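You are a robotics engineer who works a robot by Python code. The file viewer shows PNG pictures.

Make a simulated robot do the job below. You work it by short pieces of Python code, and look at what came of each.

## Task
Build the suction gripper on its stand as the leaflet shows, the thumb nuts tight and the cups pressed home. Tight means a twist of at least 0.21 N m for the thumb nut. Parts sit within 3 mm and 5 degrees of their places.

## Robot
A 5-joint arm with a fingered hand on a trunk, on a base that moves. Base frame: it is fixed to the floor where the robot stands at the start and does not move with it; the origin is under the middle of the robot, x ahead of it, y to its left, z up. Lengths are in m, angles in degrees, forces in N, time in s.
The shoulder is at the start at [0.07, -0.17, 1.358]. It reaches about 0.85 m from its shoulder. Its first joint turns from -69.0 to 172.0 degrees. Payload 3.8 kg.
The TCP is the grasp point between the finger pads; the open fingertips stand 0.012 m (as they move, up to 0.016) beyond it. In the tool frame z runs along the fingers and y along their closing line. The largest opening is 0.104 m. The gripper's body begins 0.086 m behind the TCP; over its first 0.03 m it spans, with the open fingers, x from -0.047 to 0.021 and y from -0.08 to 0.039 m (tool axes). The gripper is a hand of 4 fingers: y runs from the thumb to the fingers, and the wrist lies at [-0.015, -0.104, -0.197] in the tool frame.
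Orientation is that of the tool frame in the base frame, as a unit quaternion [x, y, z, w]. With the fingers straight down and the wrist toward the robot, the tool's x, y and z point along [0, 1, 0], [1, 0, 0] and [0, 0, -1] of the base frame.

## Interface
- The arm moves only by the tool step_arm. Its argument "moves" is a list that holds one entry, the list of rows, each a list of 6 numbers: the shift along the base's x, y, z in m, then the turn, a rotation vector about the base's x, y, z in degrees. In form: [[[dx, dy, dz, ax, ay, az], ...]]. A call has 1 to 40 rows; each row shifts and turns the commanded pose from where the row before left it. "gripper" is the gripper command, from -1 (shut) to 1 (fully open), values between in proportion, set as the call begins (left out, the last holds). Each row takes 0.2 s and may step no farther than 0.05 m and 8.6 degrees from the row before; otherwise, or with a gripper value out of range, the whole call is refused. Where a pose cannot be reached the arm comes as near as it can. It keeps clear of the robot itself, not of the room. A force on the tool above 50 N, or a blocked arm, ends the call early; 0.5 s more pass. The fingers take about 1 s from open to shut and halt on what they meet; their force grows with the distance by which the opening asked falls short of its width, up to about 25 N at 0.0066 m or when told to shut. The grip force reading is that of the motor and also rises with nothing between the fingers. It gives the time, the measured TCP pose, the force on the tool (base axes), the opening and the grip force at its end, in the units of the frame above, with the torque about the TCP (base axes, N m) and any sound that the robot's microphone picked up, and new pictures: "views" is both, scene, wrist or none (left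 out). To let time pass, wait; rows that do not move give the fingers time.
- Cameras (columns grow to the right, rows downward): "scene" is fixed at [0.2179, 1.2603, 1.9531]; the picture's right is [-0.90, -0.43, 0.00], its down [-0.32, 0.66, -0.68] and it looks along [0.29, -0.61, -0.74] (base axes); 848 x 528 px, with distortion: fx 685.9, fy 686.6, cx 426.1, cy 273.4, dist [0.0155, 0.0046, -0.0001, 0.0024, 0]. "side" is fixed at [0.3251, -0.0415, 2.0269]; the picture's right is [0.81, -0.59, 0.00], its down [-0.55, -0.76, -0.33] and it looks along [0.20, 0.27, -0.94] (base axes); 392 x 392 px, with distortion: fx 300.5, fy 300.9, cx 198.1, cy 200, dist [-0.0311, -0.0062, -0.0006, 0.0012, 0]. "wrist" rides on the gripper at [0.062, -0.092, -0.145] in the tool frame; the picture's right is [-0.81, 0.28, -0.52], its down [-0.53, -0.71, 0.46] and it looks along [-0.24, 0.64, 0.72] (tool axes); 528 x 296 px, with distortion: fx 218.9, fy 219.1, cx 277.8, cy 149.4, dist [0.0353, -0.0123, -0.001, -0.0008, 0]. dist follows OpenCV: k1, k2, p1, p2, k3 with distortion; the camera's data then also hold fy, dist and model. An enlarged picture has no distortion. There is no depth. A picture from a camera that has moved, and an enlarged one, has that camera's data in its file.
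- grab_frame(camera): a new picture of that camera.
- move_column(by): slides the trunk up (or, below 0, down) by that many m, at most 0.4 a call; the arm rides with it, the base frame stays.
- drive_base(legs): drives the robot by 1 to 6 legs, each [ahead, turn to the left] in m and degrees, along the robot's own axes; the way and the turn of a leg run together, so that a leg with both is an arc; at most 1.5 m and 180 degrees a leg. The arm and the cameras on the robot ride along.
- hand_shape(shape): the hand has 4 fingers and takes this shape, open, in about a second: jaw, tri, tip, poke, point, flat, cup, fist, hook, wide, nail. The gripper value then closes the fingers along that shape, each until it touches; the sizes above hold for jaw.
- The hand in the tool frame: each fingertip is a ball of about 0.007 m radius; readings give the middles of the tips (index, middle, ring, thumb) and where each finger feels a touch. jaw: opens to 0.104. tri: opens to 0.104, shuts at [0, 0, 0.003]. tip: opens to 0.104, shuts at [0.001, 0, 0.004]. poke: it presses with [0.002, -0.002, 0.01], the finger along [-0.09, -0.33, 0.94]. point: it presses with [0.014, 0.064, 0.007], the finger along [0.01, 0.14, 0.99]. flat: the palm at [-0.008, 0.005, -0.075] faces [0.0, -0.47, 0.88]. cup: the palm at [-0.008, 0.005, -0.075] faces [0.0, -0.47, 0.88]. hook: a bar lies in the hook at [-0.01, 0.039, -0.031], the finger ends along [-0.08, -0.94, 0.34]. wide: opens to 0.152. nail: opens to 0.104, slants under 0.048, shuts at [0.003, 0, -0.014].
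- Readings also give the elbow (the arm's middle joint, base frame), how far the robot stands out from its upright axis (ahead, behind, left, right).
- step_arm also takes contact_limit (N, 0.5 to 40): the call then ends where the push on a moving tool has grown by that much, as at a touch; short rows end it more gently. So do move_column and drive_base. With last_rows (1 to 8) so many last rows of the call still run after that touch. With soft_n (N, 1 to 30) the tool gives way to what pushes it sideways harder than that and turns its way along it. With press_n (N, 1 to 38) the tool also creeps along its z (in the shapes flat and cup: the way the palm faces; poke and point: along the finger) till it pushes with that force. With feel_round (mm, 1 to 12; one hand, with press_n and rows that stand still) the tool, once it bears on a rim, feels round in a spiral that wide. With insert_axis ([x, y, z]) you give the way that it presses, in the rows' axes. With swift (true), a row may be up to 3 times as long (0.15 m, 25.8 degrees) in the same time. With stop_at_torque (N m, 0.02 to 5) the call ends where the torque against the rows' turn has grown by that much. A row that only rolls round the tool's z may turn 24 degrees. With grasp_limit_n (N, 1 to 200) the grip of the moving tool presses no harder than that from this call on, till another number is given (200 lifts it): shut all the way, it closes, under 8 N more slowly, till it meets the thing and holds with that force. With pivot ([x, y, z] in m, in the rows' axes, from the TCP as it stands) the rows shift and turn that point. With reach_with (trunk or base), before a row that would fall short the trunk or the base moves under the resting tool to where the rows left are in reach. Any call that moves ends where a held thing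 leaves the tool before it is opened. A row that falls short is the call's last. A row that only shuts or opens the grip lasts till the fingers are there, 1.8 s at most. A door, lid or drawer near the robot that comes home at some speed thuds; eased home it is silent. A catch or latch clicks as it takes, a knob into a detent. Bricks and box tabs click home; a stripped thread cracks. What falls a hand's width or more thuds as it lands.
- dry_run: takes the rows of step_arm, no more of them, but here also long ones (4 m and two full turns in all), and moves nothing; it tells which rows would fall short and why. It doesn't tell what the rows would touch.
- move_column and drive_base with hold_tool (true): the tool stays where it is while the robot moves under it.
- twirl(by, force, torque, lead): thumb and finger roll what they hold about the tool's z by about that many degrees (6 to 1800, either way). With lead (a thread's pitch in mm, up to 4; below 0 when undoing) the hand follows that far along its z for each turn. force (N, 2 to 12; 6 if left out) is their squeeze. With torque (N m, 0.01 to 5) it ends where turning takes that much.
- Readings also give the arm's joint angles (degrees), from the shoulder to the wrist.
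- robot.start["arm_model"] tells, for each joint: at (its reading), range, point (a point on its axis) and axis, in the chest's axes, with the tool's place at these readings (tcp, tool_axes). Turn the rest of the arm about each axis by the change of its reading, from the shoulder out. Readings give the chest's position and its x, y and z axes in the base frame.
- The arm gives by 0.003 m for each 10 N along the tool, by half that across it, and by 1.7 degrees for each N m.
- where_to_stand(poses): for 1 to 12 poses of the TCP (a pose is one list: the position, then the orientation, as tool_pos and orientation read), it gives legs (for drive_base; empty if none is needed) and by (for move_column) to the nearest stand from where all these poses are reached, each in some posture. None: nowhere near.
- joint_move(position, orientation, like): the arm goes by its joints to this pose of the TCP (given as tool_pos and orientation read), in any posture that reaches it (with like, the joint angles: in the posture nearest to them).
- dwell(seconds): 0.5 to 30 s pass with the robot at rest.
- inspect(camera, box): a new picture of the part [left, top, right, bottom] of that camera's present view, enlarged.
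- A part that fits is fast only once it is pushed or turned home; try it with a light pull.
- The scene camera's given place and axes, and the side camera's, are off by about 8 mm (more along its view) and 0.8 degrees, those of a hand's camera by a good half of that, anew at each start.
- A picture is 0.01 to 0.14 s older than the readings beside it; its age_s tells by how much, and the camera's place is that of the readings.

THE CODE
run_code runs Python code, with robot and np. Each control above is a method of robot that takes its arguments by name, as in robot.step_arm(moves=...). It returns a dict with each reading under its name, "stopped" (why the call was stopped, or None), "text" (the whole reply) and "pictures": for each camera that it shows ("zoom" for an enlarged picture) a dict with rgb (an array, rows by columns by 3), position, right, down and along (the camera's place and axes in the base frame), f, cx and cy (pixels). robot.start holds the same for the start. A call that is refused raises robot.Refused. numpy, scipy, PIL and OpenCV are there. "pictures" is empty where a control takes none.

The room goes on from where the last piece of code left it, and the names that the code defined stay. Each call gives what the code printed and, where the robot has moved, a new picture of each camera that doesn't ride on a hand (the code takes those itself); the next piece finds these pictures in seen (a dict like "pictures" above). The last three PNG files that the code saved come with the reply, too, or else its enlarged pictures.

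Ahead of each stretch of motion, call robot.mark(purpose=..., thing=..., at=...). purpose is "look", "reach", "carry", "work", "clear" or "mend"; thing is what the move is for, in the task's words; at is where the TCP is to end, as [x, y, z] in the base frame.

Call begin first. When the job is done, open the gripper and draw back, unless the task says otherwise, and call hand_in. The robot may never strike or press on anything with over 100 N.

Request:
begin()

```text
The code runs in /workdir/runs/start0.
t: 0.0
tool_pos: [0.4982, -0.3297, 1.0268]
orientation: [0.707, 0.707, 0.0, 0.001]
ft_force: [0.1, -0.9, -0.6]
ft_torque: [0.01, -0.04, -0.02]
gripper_width: 0.1037
finger_force: 0.0
shape: jaw
fingertips: [[0.0057, 0.0579, 0.0025], [-0.0114, 0.0594, 0.0044], [-0.0282, 0.059, 0.0], [0.0007, -0.0583, 0.0017]]
joint angles: [-53.0, 135.5, 0.0, 114.2, 0.0, -24.2, 135.5]
elbow: [0.2794, -0.4083, 1.4807]
trunk travel left (down, up): [-0.81, 0.13]
robot x, y, heading: [-0.0008, 0.0005, 0.2]
stands out: [0.574, 0.272, 0.309, 0.484]
chest position: [-0.0001, 0.0009, 1.3578]
chest axes: [[1.0, 0.0, -0.0001], [0.0, 1.0, 0.0002], [0.0001, -0.0002, 1.0]]
at 0 s; pictures: scene, side
```

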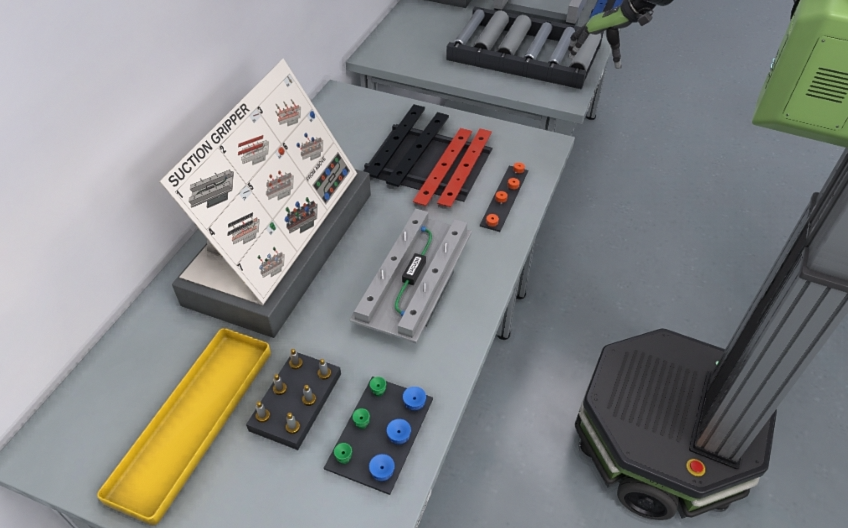

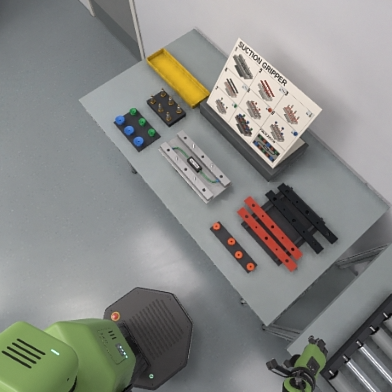

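```python
print(robot.start.keys())
print(robot.start['arm_model'])
for k,v in robot.start['pictures'].items():
    print(k,{a:b for a,b in v.items() if a!='rgb'}, v['rgb'].shape)
r=robot.inspect(camera='scene',box=[150,50,370,310])
print(r['text'])
r=robot.inspect(camera='side',box=[200,30,330,175])
print({a:b for a,b in r['pictures']['zoom'].items() if a!='rgb'}, r['pictures']['zoom']['rgb'].shape)
```

```text
dict_keys(['stopped', 'text', 't', 'tool_pos', 'orientation', 'ft_force', 'ft_torque', 'gripper_width', 'finger_force', 'shape', 'fingertips', 'joint angles', 'elbow', 'trunk travel left (down, up)', 'robot x, y, heading', 'stands out', 'chest position', 'chest axes', 'pictures', 'arm_model'])
{'at': [-52.99, 135.5, 0.0, 114.18, 0.0, -24.17, 135.5], 'range': [[-66.0, 170.0], [-23.0, 147.0], [0.0, 0.0], [2.0, 144.0], [0.0, 0.0], [-115.0, 115.0], [-172.0, 172.0]], 'point': [[0.0699, -0.1001, 0.0001], [0.0699, -0.1693, 0.0001], [0.1279, -0.2407, 0.0439], [0.2811, -0.4072, 0.1223], [0.3325, -0.4002, 0.0422], [0.3934, -0.3449, -0.1322], [0.4265, -0.3449, -0.1761]], 'axis': [[0.0, -1.0, 0.0002], [-0.602, 0.0002, 0.7985], [0.0, 0.0, 0.0], [0.5597, 0.7133, 0.4218], [0.0, 0.0, 0.0], [0.5597, 0.7133, 0.4218], [0.6019, 0.0, -0.7986]], 'slides': [False, False, False, False, False, False, False], 'tcp': [0.4979, -0.3299, -0.3294], 'tool_axes': [[-0.0001, 1.0, -0.0001], [1.0, 0.0001, 0.0001], [0.0001, -0.0001, -1.0]]}
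scene {'position': array([0.2179, 1.2603, 1.9531]), 'right': array([-0.9032, -0.4293,  0.    ]), 'down': array([-0.3158,  0.6644, -0.6774]), 'along': array([ 0.2908, -0.6118, -0.7357]), 'f': 685.9, 'cx': 426.1, 'cy': 273.4, 'fy': 686.6, 'dist': array([ 0.0155,  0.0046, -0.0001,  0.0024,  0.    ]), 'model': 'radial', 'age_s': 0.031} (528, 848, 3)
wrist {'position': array([ 0.4048, -0.2685,  1.1727]), 'right': array([ 0.2749, -0.8112,  0.5162]), 'down': array([-0.7136, -0.532 , -0.4559]), 'along': array([ 0.6444, -0.243 , -0.7251]), 'f': 218.9, 'cx': 277.8, 'cy': 149.4, 'fy': 219.1, 'dist': array([ 0.0353, -0.0123, -0.001 , -0.0008,  0.    ]), 'model': 'radial', 'age_s': 0.033} (296, 528, 3)
side {'position': array([ 0.3251, -0.0415,  2.0269]), 'right': array([ 0.8094, -0.5872,  0.    ]), 'down': array([-0.5533, -0.7628, -0.3346]), 'along': array([ 0.1965,  0.2709, -0.9423]), 'f': 300.5, 'cx': 198.1, 'cy': 200.0, 'fy': 300.9, 'dist': array([-0.0311, -0.0062, -0.0006,  0.0012,  0.    ]), 'model': 'radial', 'age_s': 0.05} (392, 392, 3)
2.03 times; it has an f, cx and cy of its own
{'position': array([ 0.3251, -0.0415,  2.0269]), 'right': array([ 0.8094, -0.5872,  0.    ]), 'down': array([-0.5533, -0.7628, -0.3346]), 'along': array([ 0.1965,  0.2709, -0.9423]), 'f': 798.3, 'cx': 15.6, 'cy': 458.2, 'age_s': 0.05} (392, 392, 3)
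at 0 s; pictures: 002_zoom.png, 003_zoom.png
```

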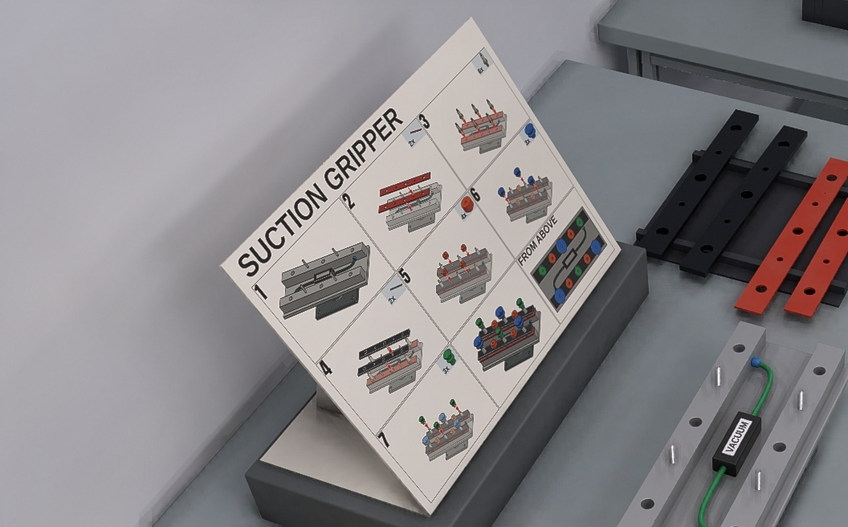

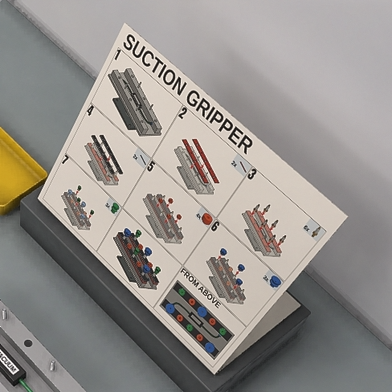

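```python
import cv2
from PIL import Image
def save(n,a): Image.fromarray(np.ascontiguousarray(a).astype(np.uint8)).save(n)
def zoom(cam,box):
    return robot.inspect(camera=cam,box=list(map(int,box)))['pictures']['zoom']
def proj(c,P):
    P=np.asarray(P,float); d=P-c['position']
    x=d@c['right']; y=d@c['down']; z=d@c['along']
    u=x/z; v=y/z
    if 'dist' in c:
        k1,k2,p1,p2,k3=c['dist']; r2=u*u+v*v
        s=1+k1*r2+k2*r2*r2+k3*r2**3
        u,v=u*s+2*p1*u*v+p2*(r2+2*u*u), v*s+p1*(r2+2*v*v)+2*p2*u*v
    return np.stack([c['f']*u+c['cx'],c.get('fy',c['f'])*v+c['cy']],-1)
def ray(c,px):
    px=np.asarray(px,float)
    u=(px[...,0]-c['cx'])/c['f']; v=(px[...,1]-c['cy'])/c.get('fy',c['f'])
    if 'dist' in c:
        k1,k2,p1,p2,k3=c['dist']; u0,v0=u,v
        for _ in range(20):
            r2=u*u+v*v; s=1+k1*r2+k2*r2*r2+k3*r2**3
            u,v=(u0-(2*p1*u*v+p2*(r2+2*u*u)))/s,(v0-(p1*(r2+2*v*v)+2*p2*u*v))/s
    d=u[...,None]*c['right']+v[...,None]*c['down']+c['along']
    return d/np.linalg.norm(d,axis=-1,keepdims=True)
def onz(c,px,z):
    d=ray(c,px); t=(z-c['position'][2])/d[...,2]
    return c['position']+t[...,None]*d
def tri(obs):
    A=np.zeros((3,3));b=np.zeros(3)
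    for c,px in obs:
        d=ray(c,px);M=np.eye(3)-np.outer(d,d);A+=M;b+=M@c['position']
    P=np.linalg.solve(A,b)
    return P,[np.linalg.norm(np.cross(P-c['position'],ray(c,px))) for c,px in obs]
S0=robot.start['pictures']['scene']; D0=robot.start['pictures']['side']
cs=np.array([[161,180],[285,58],[357,173],[263,303]],float)
cd=np.array([[239.5,38],[323,110.5],[273,169],[207,102]],float)
cor=[]
for a,b in zip(cs,cd):
    P,e=tri([(S0,a),(D0,b)]);print(P,e);cor.append(P)
def plane_mosaic(cam,base,corn_px,W,H,step,half):
    # corn_px in base picture
    rs=ray(base,corn_px); n=np.stack([rs@base['right']/(rs@base['along']),rs@base['down']/(rs@base['along'])],-1)
    Hm=cv2.getPerspectiveTransform(np.float32([[0,0],[W,0],[W,H],[0,H]]),np.float32(n))
    g=np.stack(np.meshgrid(np.arange(W),np.arange(H)),-1).astype(np.float32)
    uv=cv2.perspectiveTransform(g.reshape(-1,1,2),Hm).reshape(H,W,2)
    out=np.zeros((H,W,3),np.uint8);best=np.full((H,W),1e9)
    x0,y0=corn_px.min(0);x1,y1=corn_px.max(0)
    for x in np.arange(x0+step[0]/2,x1+step[0]/2,step[0]):
        for y in np.arange(y0+step[1]/2,y1+step[1]/2,step[1]):
            z=zoom(cam,[x-half[0],y-half[1],x+half[0],y+half[1]])
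            mx=(uv[...,0]*z['f']+z['cx']).astype(np.float32);my=(uv[...,1]*z['f']+z['cy']).astype(np.float32)
            h,w=z['rgb'].shape[:2]
            im=cv2.remap(z['rgb'],mx,my,cv2.INTER_CUBIC)
            dd=np.maximum(abs(mx-w/2)/(w/2),abs(my-h/2)/(h/2))
            m=(dd<best)&(dd<1);out[m]=im[m];best[m]=dd[m]
    return out
L1=plane_mosaic('scene',S0,cs,1500,1200,(110,70),(70,44))
save('L1.png',L1)
L2=plane_mosaic('side',D0,cd,1500,1200,(50,50),(32,32))
save('L2.png',L2)
```

```text
[1.0101022  0.63027645 1.19048942] [np.float64(0.011668042940854833), np.float64(0.011668042940855022)]
[1.03202889 0.21250912 1.196406  ] [np.float64(0.012197563836839303), np.float64(0.012197563836839693)]
[0.88487727 0.20458625 0.93900114] [np.float64(0.012451118222395885), np.float64(0.012451118222396222)]
[0.86183381 0.62163709 0.93446144] [np.float64(0.009697292523797819), np.float64(0.009697292523797887)]
at 0 s; pictures: L1.png, L2.png
```

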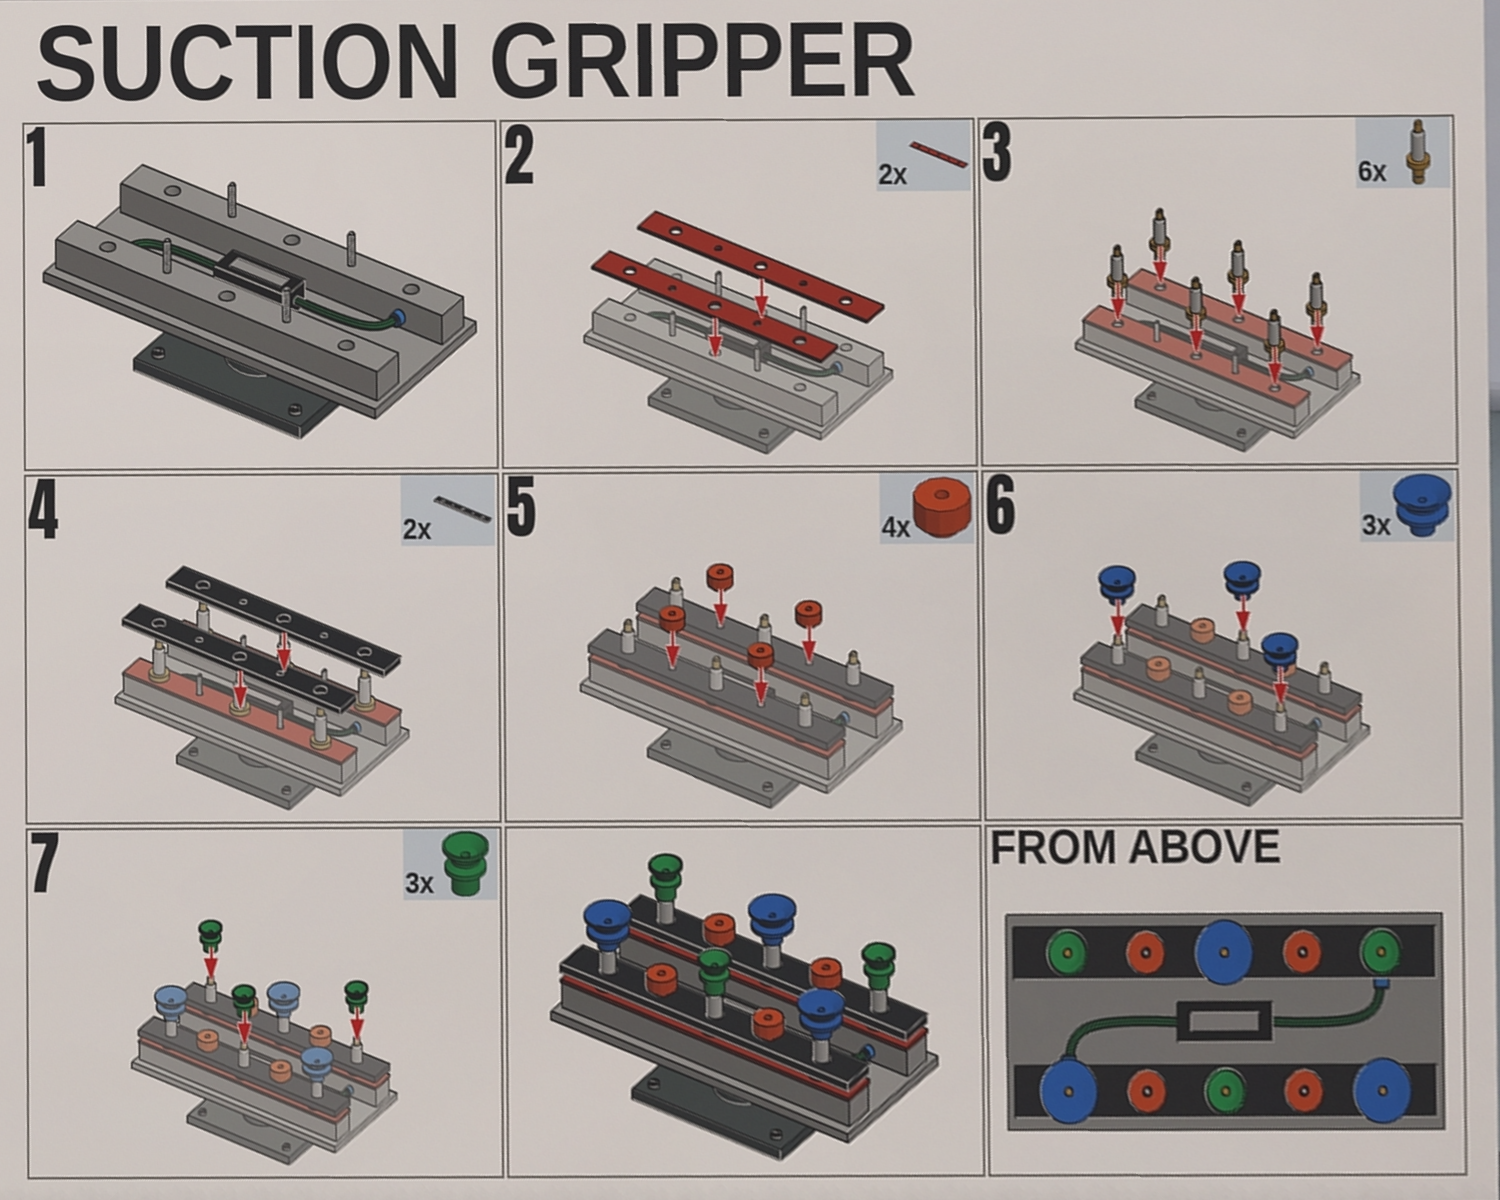

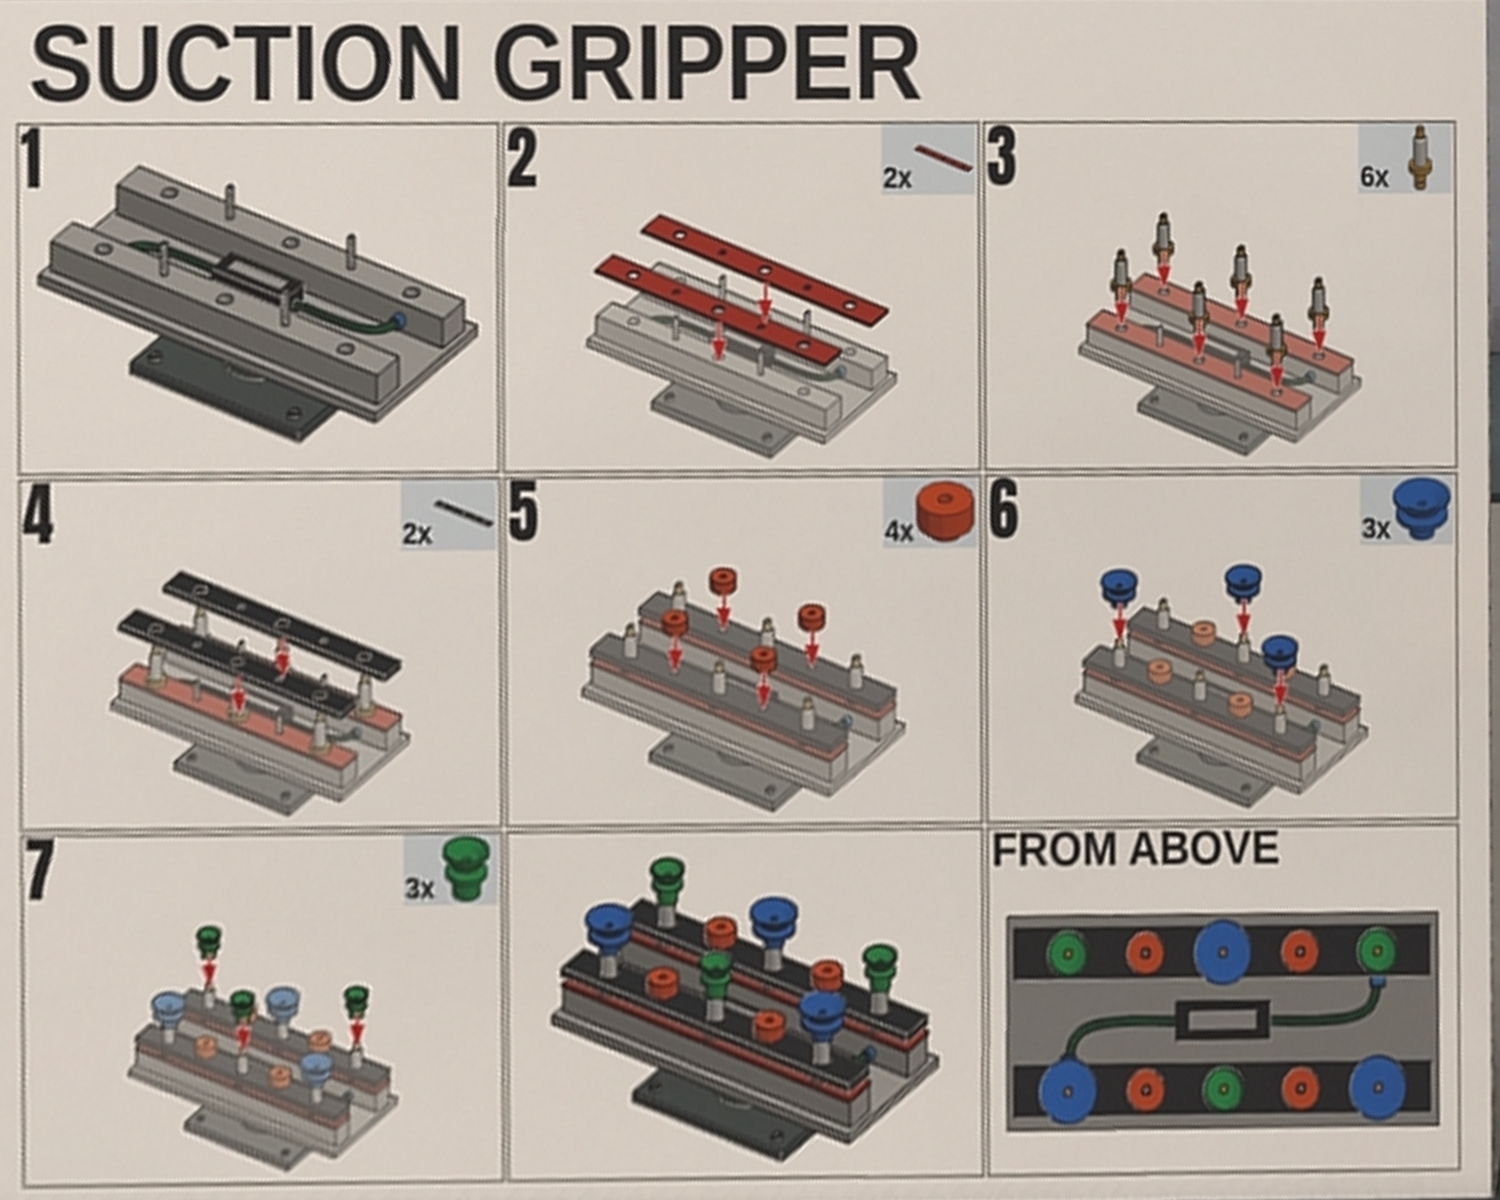

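```python
Zs={}
Zs['stand']=zoom('scene',[310,205,530,345]);save('a.png',Zs['stand']['rgb'])
Zs['bars']=zoom('scene',[350,95,560,235]);save('b.png',Zs['bars']['rgb'])
Zs['cups']=zoom('scene',[225,340,455,500]);save('c.png',Zs['cups']['rgb'])
```

```text
at 0 s; pictures: a.png, b.png, c.png
```

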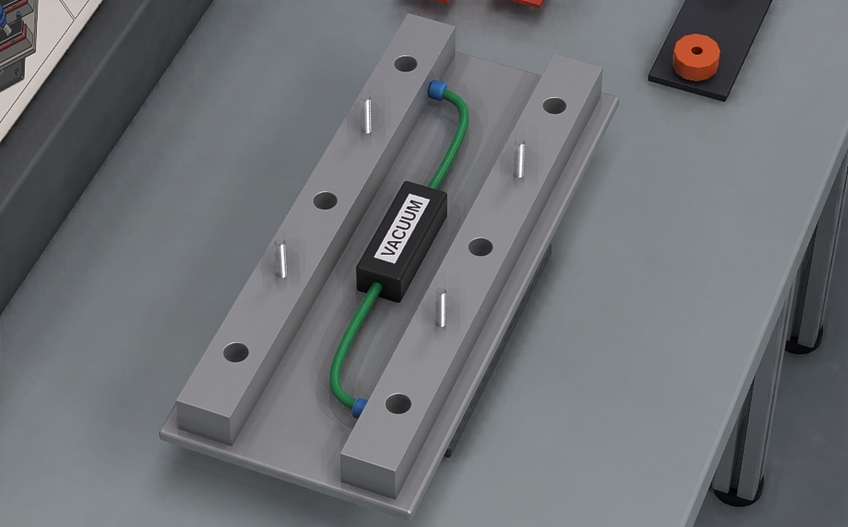

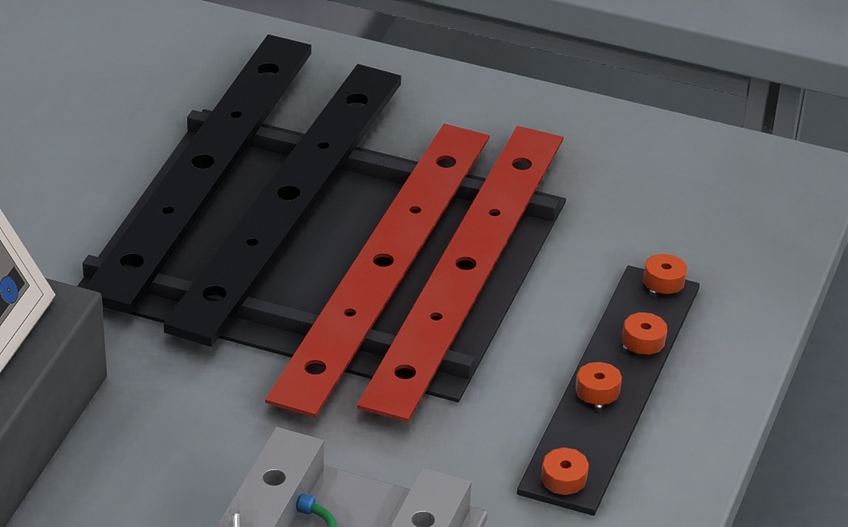

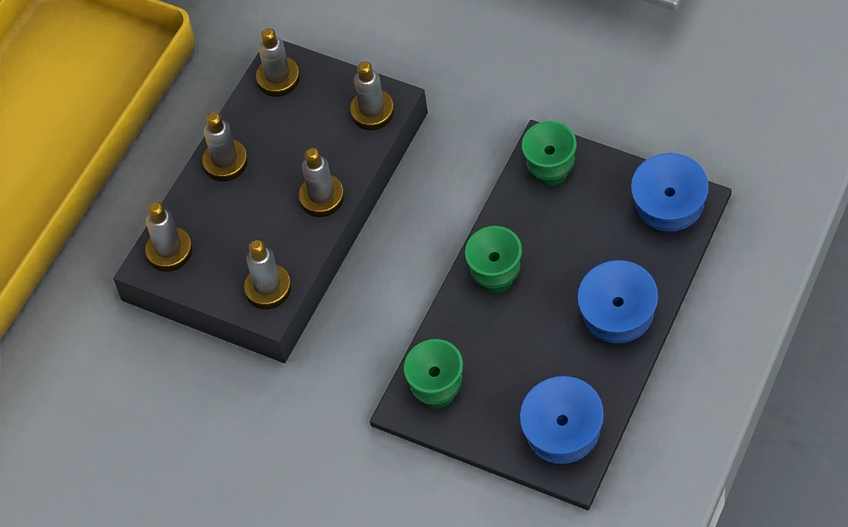

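```python
Zd={}
Zd['stand']=zoom('side',[152,124,238,210]);save('a.png',cv2.resize(Zd['stand']['rgb'],None,fx=2,fy=2,interpolation=cv2.INTER_CUBIC))
Zd['bars']=zoom('side',[205,160,340,295]);save('b.png',cv2.resize(Zd['bars']['rgb'],None,fx=2,fy=2,interpolation=cv2.INTER_CUBIC))
Zd['cups']=zoom('side',[108,78,192,162]);save('c.png',cv2.resize(Zd['cups']['rgb'],None,fx=2,fy=2,interpolation=cv2.INTER_CUBIC))
```

```text
at 0 s; pictures: a.png, b.png, c.png
```

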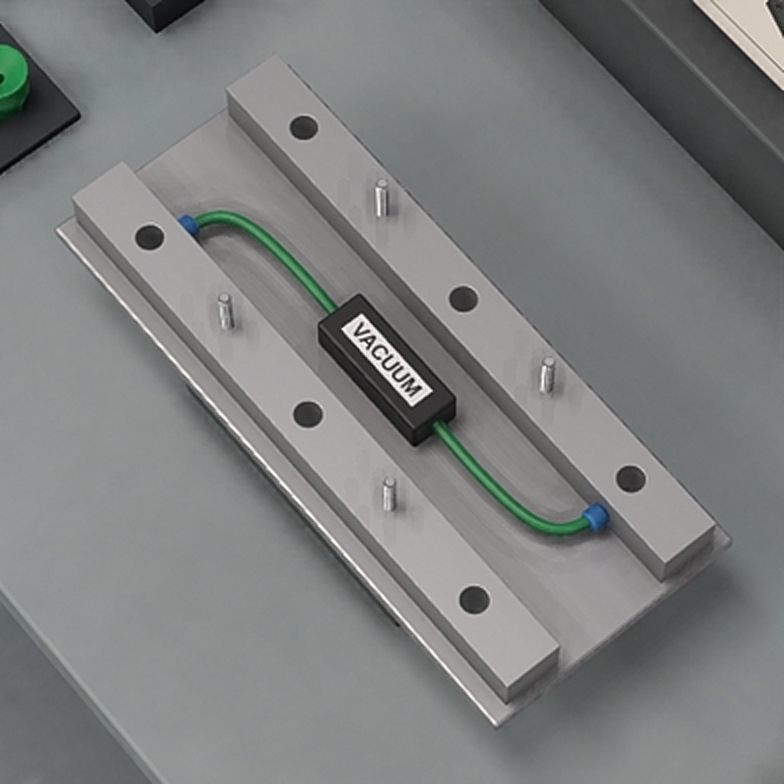

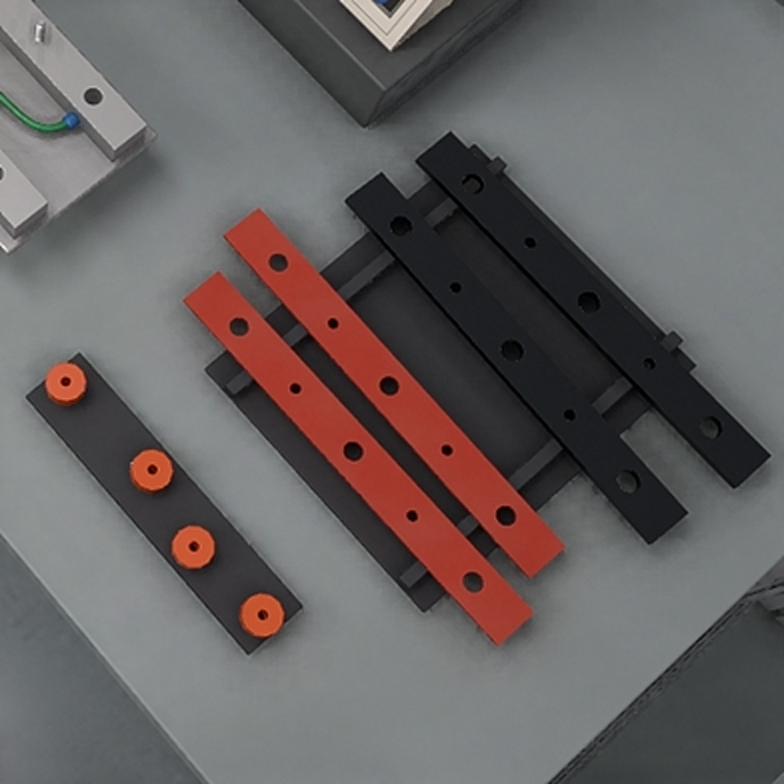

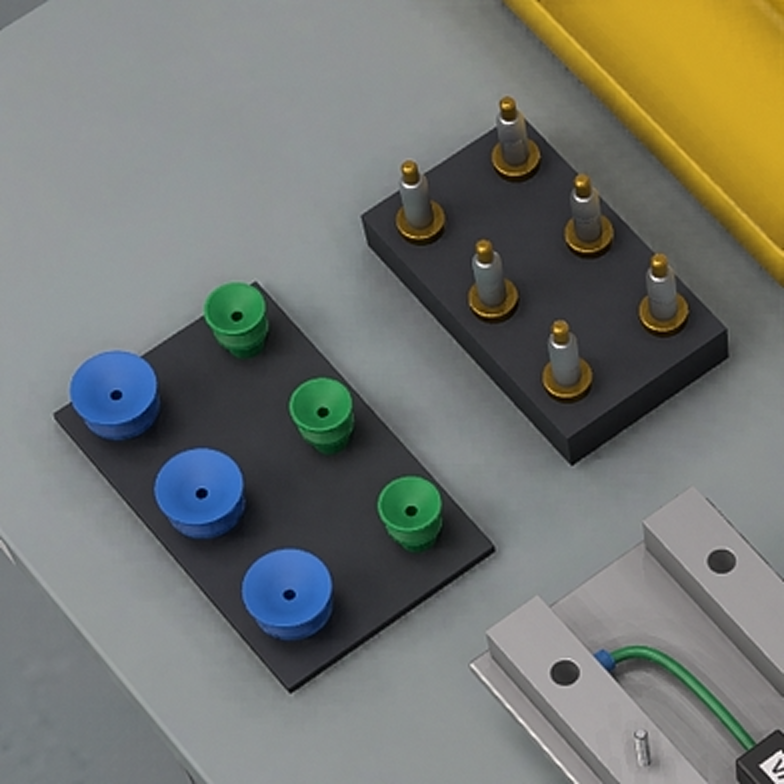

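```python
from scipy.spatial.transform import Rotation as Rot
from scipy.optimize import least_squares
np.set_printoptions(precision=4,suppress=True,linewidth=150)
def nrm(z,px):
    px=np.asarray(px,float); return np.array([(px[0]-z['cx'])/z['f'],(px[1]-z['cy'])/z['f']])
F={}
def add(names,key,a,b):
    for n,p,q in zip(names,a,b):
        F[n]={'scene':nrm(Zs[key],p),'side':nrm(Zd[key],(np.array(q)+.5)/2-.5)}
add(['hF0','hF1','hF2','hN0','hN1','hN2'],'stand',[(235.5,352),(325,200.5),(405,63.5),(398,403.5),(481,246.5),(554.5,105.5)],[(303.5,127.5),(463.5,298.5),(630.5,478.5),(149.5,237),(307.5,414),(474,599)])
add(['sF0','sF1','sN0','sN1'],'stand',[(281.5,243),(367,101),(441,292),(520,143.5)],[(382,184),(548,361),(224,298),(389,482)])
add(['rN%d'%i for i in range(5)],'bars',[(404.5,372),(436,316.5),(465.5,263.5),(494.5,212.5),(521.5,163.5)],[(239,326.5),(295,388.5),(353,451.5),(412,516),(472.5,581.5)])
add(['rF%d'%i for i in range(5)],'bars',[(315,367.5),(349.5,312.5),(383,260.5),(415,210),(446,161.5)],[(278,262),(333,323.5),(389,385.5),(447,450),(506,515.5)])
add(['kN%d'%i for i in range(5)],'bars',[(214.5,293.5),(252,242),(288.5,193),(323,145.5),(357,99)],[(401,225),(455.5,287.5),(511.5,350),(569.5,414.5),(628,481)])
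add(['kF%d'%i for i in range(5)],'bars',[(131.5,260.5),(168,210.5),(202.5,161.5),(236,114.5),(268,68.5)],[(472.5,183),(530,242.5),(588.5,302),(649.5,363.5),(710.5,427)])
add(['n%d'%i for i in range(4)],'bars',[(566,464.5),(599.5,376),(646,326),(666.5,266)],[(65.5,381.5),(152,469.5),(194,546.5),(262.5,615)])
add(['g0','g1','g2','b0','b1','b2'],'cups',[(434,371.5),(494,257),(549.5,150),(562,420),(618,301.5),(670,192)],[(237,316),(323,412),(411,511),(116,395),(202,493.5),(289,594.5)])
add(['tF0','tF1','tF2','tN0','tN1','tN2'],'cups',[(155.5,207),(214,117),(268,33),(257,245),(312.5,153),(364.5,66)],[(507.5,103),(582,180),(659,260),(409,167),(484,246),(559.5,326)])
def Rof(c):
    R=np.stack([c['right'],c['down'],c['along']],1); U,_,V=np.linalg.svd(R); return U@V
NOM={'scene':(S0['position'].copy(),Rof(S0)),'side':(D0['position'].copy(),Rof(D0))}
def campose(n,x):
    p,R=NOM[n]; return p+R@x[:3], Rot.from_rotvec(x[3:6]).as_matrix()@R
def tri_n(obs):
    A=np.zeros((3,3));b=np.zeros(3)
    for (p,R),uv in obs:
        d=R@np.array([uv[0],uv[1],1.]);d/=np.linalg.norm(d);M=np.eye(3)-np.outer(d,d);A+=M;b+=M@p
    return np.linalg.solve(A,b)
def pn(cp,P):
    q=(np.asarray(P)-cp[0])@cp[1]; return q[...,:2]/q[...,2:]
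def res(x):
    C={'scene':campose('scene',x[:6]),'side':campose('side',x[6:12])}
    out=[];P={}
    for n,o in F.items():
        P[n]=tri_n([(C[k],o[k]) for k in o])
        for k in o: out+=list((pn(C[k],P[n])-o[k])/0.0003)
    for grp in (['hF0','hF1','hF2','hN0','hN1','hN2'],['rN%d'%i for i in range(5)]+['rF%d'%i for i in range(5)],['kN%d'%i for i in range(5)]+['kF%d'%i for i in range(5)],['n%d'%i for i in range(4)],['g0','g1','g2'],['b0','b1','b2'],['tF0','tF1','tF2','tN0','tN1','tN2']):
        z=np.array([P[n][2] for n in grp]); out+=list((z-z.mean())/0.0006)
    sg=np.array([.006,.006,.01,.009,.009,.009]*2)
    res.P=P;res.C=C
    return np.r_[out,x/sg]
s=least_squares(res,np.zeros(12));res(s.x);print(s.x,s.cost,len(s.fun))
for n,p in res.P.items():print(n,p)
```

```text
[-0.0015 -0.0001  0.0031  0.0096  0.0115  0.0008 -0.0015  0.0006 -0.0027  0.0025 -0.0069  0.0041] 14.494560227807112 238
hF0 [0.6776 0.5363 0.9295]
hF1 [0.6854 0.4214 0.9294]
hF2 [0.6932 0.3065 0.9294]
hN0 [0.5877 0.5302 0.9292]
hN1 [0.5951 0.4151 0.9295]
hN2 [0.6031 0.3004 0.9294]
sF0 [0.6809 0.4786 0.9544]
sF1 [0.6887 0.3646 0.9536]
sN0 [0.5914 0.4727 0.954 ]
sN1 [0.599  0.358  0.9538]
rN0 [0.6906 0.1259 0.8659]
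rN1 [0.6941 0.0683 0.8659]
rN2 [0.6982 0.0108 0.8657]
rN3 [ 0.7017 -0.0465  0.866 ]
rN4 [ 0.7057 -0.1035  0.8665]
rF0 [0.743  0.147  0.8663]
rF1 [0.7458 0.0891 0.866 ]
rF2 [0.7483 0.0319 0.8659]
rF3 [ 0.751  -0.0261  0.8657]
rF4 [ 0.7534 -0.0834  0.8661]
kN0 [0.8297 0.1164 0.872 ]
kN1 [0.831  0.0585 0.8714]
kN2 [0.8322 0.0012 0.8714]
kN3 [ 0.8339 -0.0565  0.8713]
kN4 [ 0.8345 -0.1139  0.8722]
kF0 [0.8929 0.1109 0.8724]
kF1 [0.8964 0.0529 0.8712]
kF2 [ 0.8999 -0.0042  0.8715]
kF3 [ 0.9036 -0.0621  0.8713]
kF4 [ 0.9065 -0.1194  0.8719]
n0 [0.5665 0.1643 0.8703]
n1 [0.5773 0.0807 0.8704]
n2 [0.568  0.0231 0.8704]
n3 [ 0.5769 -0.0388  0.8706]
g0 [0.5797 0.8179 0.8758]
g1 [0.5845 0.746  0.8756]
g2 [0.5892 0.6739 0.8758]
b0 [0.5076 0.813  0.8757]
b1 [0.5126 0.7408 0.8755]
b2 [0.5172 0.669  0.8756]
tF0 [0.7442 0.8166 0.917 ]
tF1 [0.7479 0.7567 0.9175]
tF2 [0.7523 0.6968 0.9168]
tN0 [0.6841 0.8126 0.9168]
tN1 [0.6883 0.7526 0.9167]
tN2 [0.6922 0.6929 0.9174]
at 0 s; pictures: none, as the robot has not moved
```

```python
AM=robot.start['arm_model']
J=[0,1,3,5,6]
ax=np.array(AM['axis'])[J];ax/=np.linalg.norm(ax,axis=1)[:,None]
pt=np.array(AM['point'])[J];q0=np.array(AM['at'])[J];rng=np.array(AM['range'])[J]
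T0R=np.array(AM['tool_axes']).T;T0p=np.array(AM['tcp'])
def fk(q,pts=False):
    R=np.eye(3);t=np.zeros(3);L=[]
    for i in range(5):
        L.append(R@pt[i]+t)
        Ri=Rot.from_rotvec(ax[i]*np.radians(q[i]-q0[i])).as_matrix()
        t=R@(pt[i]-Ri@pt[i])+t;R=R@Ri
    if pts: return R@T0p+t,R@T0R,L
    return R@T0p+t,R@T0R
Rdown=np.array([[0,1,0],[1,0,0],[0,0,-1.]]).T
def Rz(d): return Rot.from_euler('z',d,degrees=True).as_matrix()
def ik(P,R,base,seed,h0=1.358):
    # base=(x,y,heading); unknown q(5), chest height
    B=Rz(base[2]);Pl=B.T@(np.array(P)-[base[0],base[1],0]);Rl=B.T@R
    def f(x):
        p,r=fk(x[:5]);return np.r_[(p+[0,0,x[5]/1000]-Pl)*1000,np.degrees(Rot.from_matrix(r@Rl.T).as_rotvec())*5]
    lo=np.r_[rng[:,0],548];hi=np.r_[rng[:,1],1488]
    s=least_squares(f,np.clip(np.r_[seed,h0*1000],lo+1e-3,hi-1e-3),bounds=(lo,hi))
    return s.x,np.linalg.norm(s.fun)
rs=np.random.RandomState(0)
def allik(P,R,base,n=25):
    sol=[]
    for k in range(n):
        x,e=ik(P,R,base,rs.uniform(rng[:,0],rng[:,1]),rs.uniform(1,1.45))
        if e<0.5 and not any(np.abs(x-s).max()<2 for s in sol): sol.append(x)
    return sol
for P in [(0.4982,-0.3297,1.0268),(0.7,0.01,0.87),(0.6,-0.17,0.95),(0.6,-0.3,0.95),(0.6,0.0,0.95),(0.6,0.2,0.95),(0.6,-0.5,0.95)]:
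    print(P,allik(P,Rdown,(0,0,0)))
C=res.C
def onz_n(cp,uv,z):
    d=cp[1]@np.array([uv[0],uv[1],1.]);return cp[0]+d*(z-cp[0][2])/d[2]
def n0(c,px):
    d=ray(c,px);return np.array([d@c['right'],d@c['down']])/(d@c['along'])
for nme,px in dict(tabcornerR=(574,137),tabfront=(415,527),tabback=(331,81),tabL=(0,482)).items(): print(nme,onz_n(C['scene'],n0(S0,px),0.845))
for nme,px in dict(a=(79,101),b=(196,29),c=(391,205),d=(265,325)).items(): print(nme,onz_n(C['side'],n0(D0,px),0.845))
print(tri_n([(C['scene'],n0(S0,(574,137))),(C['side'],n0(D0,(265,325)))]))
for px in [(265,403),(316,415),(489,135),(445,124),(358,406),(409,418),(563,136),(517,126)]: print(onz_n(C['scene'],nrm(Zs['bars'],px),0.866))
```

```text
(0.4982, -0.3297, 1.0268) [array([ -52.9945,  135.5917,  114.1512,  -24.1396,  135.5997, 1356.0429])]
(0.7, 0.01, 0.87) []
(0.6, -0.17, 0.95) [array([ 127.3588,    1.4734,   21.0224, -111.3888,   -1.461 ,  691.7932])]
(0.6, -0.3, 0.95) [array([ 127.0348,   13.6421,   18.1135, -108.1566,  -13.6297,  713.7477])]
(0.6, 0.0, 0.95) [array([ 126.9599,  -14.4366,   17.8162, -107.7828,   14.4489,  716.5857])]
(0.6, 0.2, 0.95) []
(0.6, -0.5, 0.95) [array([ -52.9956,  132.7982,   68.4847,   21.5264,  132.8062, 1179.9392]), array([-52.9894, 146.3705,   3.5568,  86.4583, 146.3786, 848.1106])]
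tabcornerR [ 0.4971 -0.2424  0.845 ]
tabfront [0.4191 0.8681 0.845 ]
tabback [ 1.2072 -0.1906  0.845 ]
tabL [1.0856 1.1012 0.845 ]
a [0.4069 1.0463 0.845 ]
b [1.1342 1.0982 0.845 ]
c [ 1.2268 -0.1903  0.845 ]
d [ 0.4921 -0.2352  0.845 ]
[ 0.4934 -0.234   0.851 ]
[0.7567 0.1902 0.866 ]
[0.7235 0.1862 0.866 ]
[ 0.7386 -0.124   0.866 ]
[ 0.771  -0.1223  0.866 ]
[0.7036 0.1674 0.866 ]
[0.6706 0.1636 0.866 ]
[ 0.692  -0.1454  0.866 ]
[ 0.7251 -0.1421  0.866 ]
at 0 s; pictures: none, as the robot has not moved
```

```python
Sh=pt[1].copy();Sh[2]=0
u0=ax[1];nn0=ax[2];e20=np.cross(nn0,u0)
El=np.array([(pt[2]-Sh)@u0,(pt[2]-Sh)@e20]);Wr=np.array([(pt[3]-pt[2])@u0,(pt[3]-pt[2])@e20]);L2=np.linalg.norm(Wr)
w_tool=T0R.T@(pt[3]-T0p);a_tool=T0R.T@ax[4];n_tool=T0R.T@nn0
print(El,Wr,w_tool,a_tool)
def wrap(a):return (a+180)%360-180
def sang(a,b,n): return np.degrees(np.arctan2(np.cross(a,b)@n,a@b))
HS=np.arange(0.548,1.4885,0.004)
def aik(P,R,base=(0,0,0),lim=True):
    B=Rz(base[2]);Pl=B.T@(np.array(P,float)-[base[0],base[1],0]);Rl=B.T@R
    W=Pl+Rl@w_tool;a=Rl@a_tool;out=[]
    def g(h,s1,s2):
        d=W-Sh-np.outer(h,[0,0,1.]);n=s1*np.cross(a,d);n/=np.linalg.norm(n,axis=1)[:,None]+1e-12
        u=s2*np.cross(n,[0,1.,0]);u/=np.linalg.norm(u,axis=1)[:,None]+1e-12;e2=np.cross(n,u)
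        w=np.stack([(d*u).sum(1),(d*e2).sum(1)],1)-El
        return np.linalg.norm(w,axis=1)-L2,n,u,e2,w
    for s1 in(1,-1):
        for s2 in(1,-1):
            f=g(HS,s1,s2)[0]
            for i in np.nonzero((f[:-1]*f[1:]<0)&(abs(f[:-1]-f[1:])<0.05))[0]:
                h=HS[i]-f[i]*0.004/(f[i+1]-f[i]);ff,n,u,e2,w=[v[0] for v in g(np.array([h]),s1,s2)]
                q1=sang(u0,u,ax[0]);R1=Rot.from_rotvec(ax[0]*np.radians(q1)).as_matrix()
                q2=sang(R1@nn0,n,u)
                q4=np.degrees(np.arctan2(w[1],w[0])-np.arctan2(Wr[1],Wr[0]))
                a0=(ax[4]@u0)*u+(ax[4]@e20)*e2
                q6=sang(a0,a,n)-q4
                q7=sang(n,Rl@n_tool,a)
                q=q0+[q1,q2,q4,q6,q7];mid=rng.mean(1);q=mid+wrap(q-mid)
                m=np.minimum(q-rng[:,0],rng[:,1]-q).min()
                if m>0 or not lim: out.append((q,h,m))
    return out
print(aik((0.4982,-0.3297,1.0268),Rdown))
import matplotlib;matplotlib.use('Agg');import matplotlib.pyplot as plt
fig,axs=plt.subplots(3,4,figsize=(18,13))
for axx,yaw in zip(axs.flat,[-150,-120,-90,-75,-60,-45,-30,-15,0,30,60,90]):
    L=[]
    for x in np.arange(-0.6,0.95,0.04):
        for y in np.arange(-1.0,0.6,0.04):
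            s=[k for k in aik((x,y,0.93),Rz(yaw)@Rdown) if k[1]>0.95]
            if s:
                k=max(s,key=lambda k:k[2]);L.append((x,y,k[1],k[2]))
    L=np.array(L).reshape(-1,4)
    sc=axx.scatter(L[:,0],L[:,1],c=L[:,2],s=np.clip(L[:,3],2,30)*2,vmin=0.95,vmax=1.49,cmap='jet');axx.set_title(str(yaw));axx.set_xlim(-.6,1);axx.set_ylim(-1,.6);axx.grid();axx.set_aspect(1)
plt.colorbar(sc);plt.tight_layout();plt.savefig('a.png',dpi=80)
```

```text
[-0.0295  0.3395] [-0.2708 -0.089 ] [-0.015  -0.1045 -0.1972] [0.     0.6018 0.7986]
[(array([-53.0026, 135.5911, 114.144 , -24.1462, 135.5991]), np.float64(1.356132313346476), np.float64(11.408891196604259))]
Traceback (most recent call last):
  File "code7", line 34, in <module>
    import matplotlib;matplotlib.use('Agg');import matplotlib.pyplot as plt
    ^^^^^^^^^^^^^^^^^
ModuleNotFoundError: No module named 'matplotlib'
at 0 s; pictures: none, as the robot has not moved
```

```python
def reachmap(yaw,z=0.93,Rt=None):
    im=np.full((420,420,3),255,np.uint8)
    def uv(x,y):return int((0.6-y)*260),int((1.0-x)*260)
    for v in np.arange(-1,1.01,0.2):
        cv2.line(im,uv(v,-1),uv(v,.6),(200,200,200) if abs(v)>.01 else (0,0,0));cv2.line(im,uv(-.6,v),uv(1,v),(200,200,200) if abs(v)>.01 else (0,0,0))
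    for x in np.arange(-0.6,0.95,0.04):
        for y in np.arange(-1.0,0.6,0.04):
            s=[k for k in aik((x,y,z),Rz(yaw)@(Rdown if Rt is None else Rt)) if k[1]>0.95]
            if s:
                k=max(s,key=lambda k:k[2]);c=cv2.applyColorMap(np.uint8([[np.clip((k[1]-.95)/.54,0,1)*255]]),cv2.COLORMAP_JET)[0,0][::-1]
                cv2.circle(im,uv(x,y),int(np.clip(k[2]/5,1,5)),tuple(map(int,c)),-1)
    cv2.circle(im,uv(0,0),int(.28*260),(0,0,0));cv2.putText(im,str(yaw),(5,20),0,.7,(0,0,0),2)
    return im
ims=[reachmap(y) for y in [-120,-90,-60,-30,0,15,30,45,60,90,120,150]]
save('a.png',np.vstack([np.hstack(ims[i:i+4]) for i in (0,4,8)]))
```

```text
at 0 s; pictures: a.png
```

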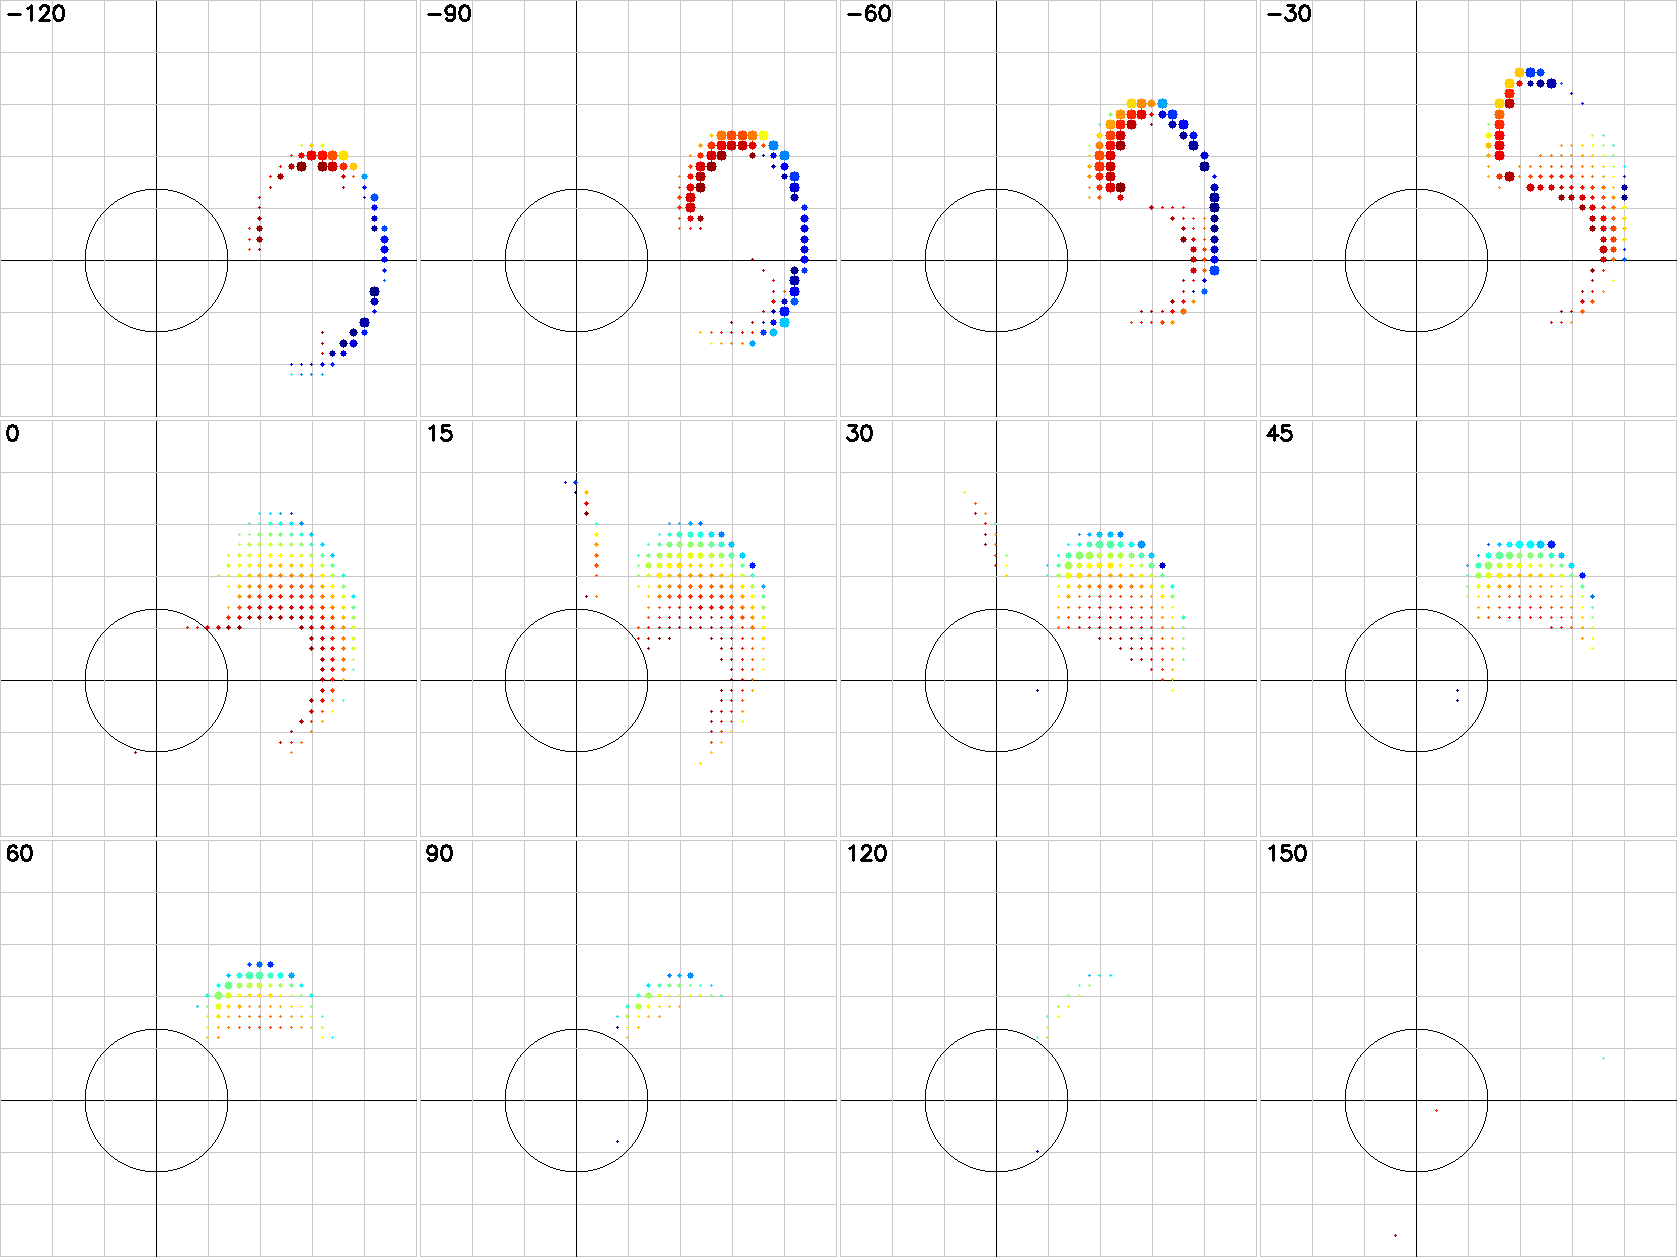

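```python
for rows in ([[0,0,-0.02,0,0,0]]*12,[[0,0,0.02,0,0,0]]*10,[[0,-0.02,0,0,0,0]]*15,[[0.02,0,0,0,0,0]]*10,[[-0.02,0,0,0,0,0]]*12,[[0,0,0,0,0,5]]*12):
    print(rows[0],robot.dry_run(moves=[rows])['text'],'\n')
def quat(R):return Rot.from_matrix(R).as_quat().tolist()
for P in [[0.7,0.01,0.87],[0.9,0.0,0.87],[0.6,0.415,0.93],[0.7,0.8,0.9]]:
    print(P,robot.where_to_stand(poses=[P+quat(Rdown)])['text'])
```

```text
[0, 0, -0.02, 0, 0, 0] would fall short: row 1, 2, 3, 4, 5, 6, 7, 8, 9, 10, 11, 12 (row 1: the arm can't take that pose from this posture; short by 0.017 m and 0.0 degrees; no clear posture reaches the last pose from here; with reach_with the robot looks for a place from which the rows are in reach)
fingertips at the last pose, as now bent (base frame): [[0.556, -0.324, 0.786], [0.557, -0.341, 0.785], [0.557, -0.358, 0.789], [0.439, -0.33, 0.786]] 

[0, 0, 0.02, 0, 0, 0] would fall short: row 1, 2, 3, 4, 5, 6, 7, 8, 9, 10 (row 1: the arm can't take that pose from this posture; short by 0.019 m and 0.0 degrees; no clear posture reaches the last pose from here; with reach_with the robot looks for a place from which the rows are in reach)
fingertips at the last pose, as now bent (base frame): [[0.556, -0.324, 1.226], [0.557, -0.341, 1.225], [0.557, -0.358, 1.229], [0.439, -0.33, 1.226]] 

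[0, -0.02, 0, 0, 0, 0] would fall short: row 2, 4, 6, 8, 14, 15 (row 2: the arm can't take that pose from this posture; short by 0.021 m and 0.0 degrees; no clear posture reaches the last pose from here; with reach_with the robot looks for a place from which the rows are in reach)
fingertips at the last pose, as now bent (base frame): [[0.556, -0.624, 1.026], [0.557, -0.641, 1.025], [0.557, -0.658, 1.029], [0.439, -0.63, 1.026]] 

[0.02, 0, 0, 0, 0, 0] would fall short: row 1, 2, 3, 5, 6, 7, 8, 9, 10 (row 1: the arm can't take that pose from this posture; short by 0.011 m and 0.0 degrees; no clear posture reaches the last pose from here; it does with the base 0.2 m ahead and 0.0 to the left; it does with the tool turned by [-21.0, -21.0, 0.0] degrees about the base axes; with reach_with the robot looks for a place from which the rows are in reach)
fingertips at the last pose, as now bent (base frame): [[0.756, -0.324, 1.026], [0.757, -0.341, 1.025], [0.757, -0.358, 1.029], [0.639, -0.33, 1.026]] 

[-0.02, 0, 0, 0, 0, 0] would fall short: row 1, 2, 3, 4, 5, 6, 7, 8, 9, 10, 11, 12 (row 1: the arm can't take that pose from this posture; short by 0.011 m and 0.0 degrees; no clear posture reaches the last pose from here; with reach_with the robot looks for a place from which the rows are in reach)
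fingertips at the last pose, as now bent (base frame): [[0.316, -0.324, 1.026], [0.317, -0.341, 1.025], [0.317, -0.358, 1.029], [0.199, -0.33, 1.026]] 

[0, 0, 0, 0, 0, 5] would fall short: row 1, 2, 3 (row 1: the arm can't take that pose from this posture; short by 0.001 m and 4.0 degrees; no clear posture reaches the last pose from here; with reach_with the robot looks for a place from which the rows are in reach)
fingertips at the last pose, as now bent (base frame): [[0.522, -0.277, 1.026], [0.537, -0.285, 1.025], [0.552, -0.293, 1.029], [0.468, -0.381, 1.026]] 

[0.7, 0.01, 0.87] legs: [[0.0, -90.0], [-0.075, 0.0], [0.0, 105.0]]
by: -0.2
[0.9, 0.0, 0.87] legs: [[0.0, 18.4], [0.2372, 0.0], [0.0, -3.4]]
by: -0.1
[0.6, 0.415, 0.93] legs: [[0.0, -63.4], [-0.1677, 0.0], [0.0, 123.4]]
by: -0.1
[0.7, 0.8, 0.9] legs: [[0.0, 80.5], [0.9124, 0.0], [0.0, -65.5]]
by: 0.0
at 0 s; pictures: scene, side
```

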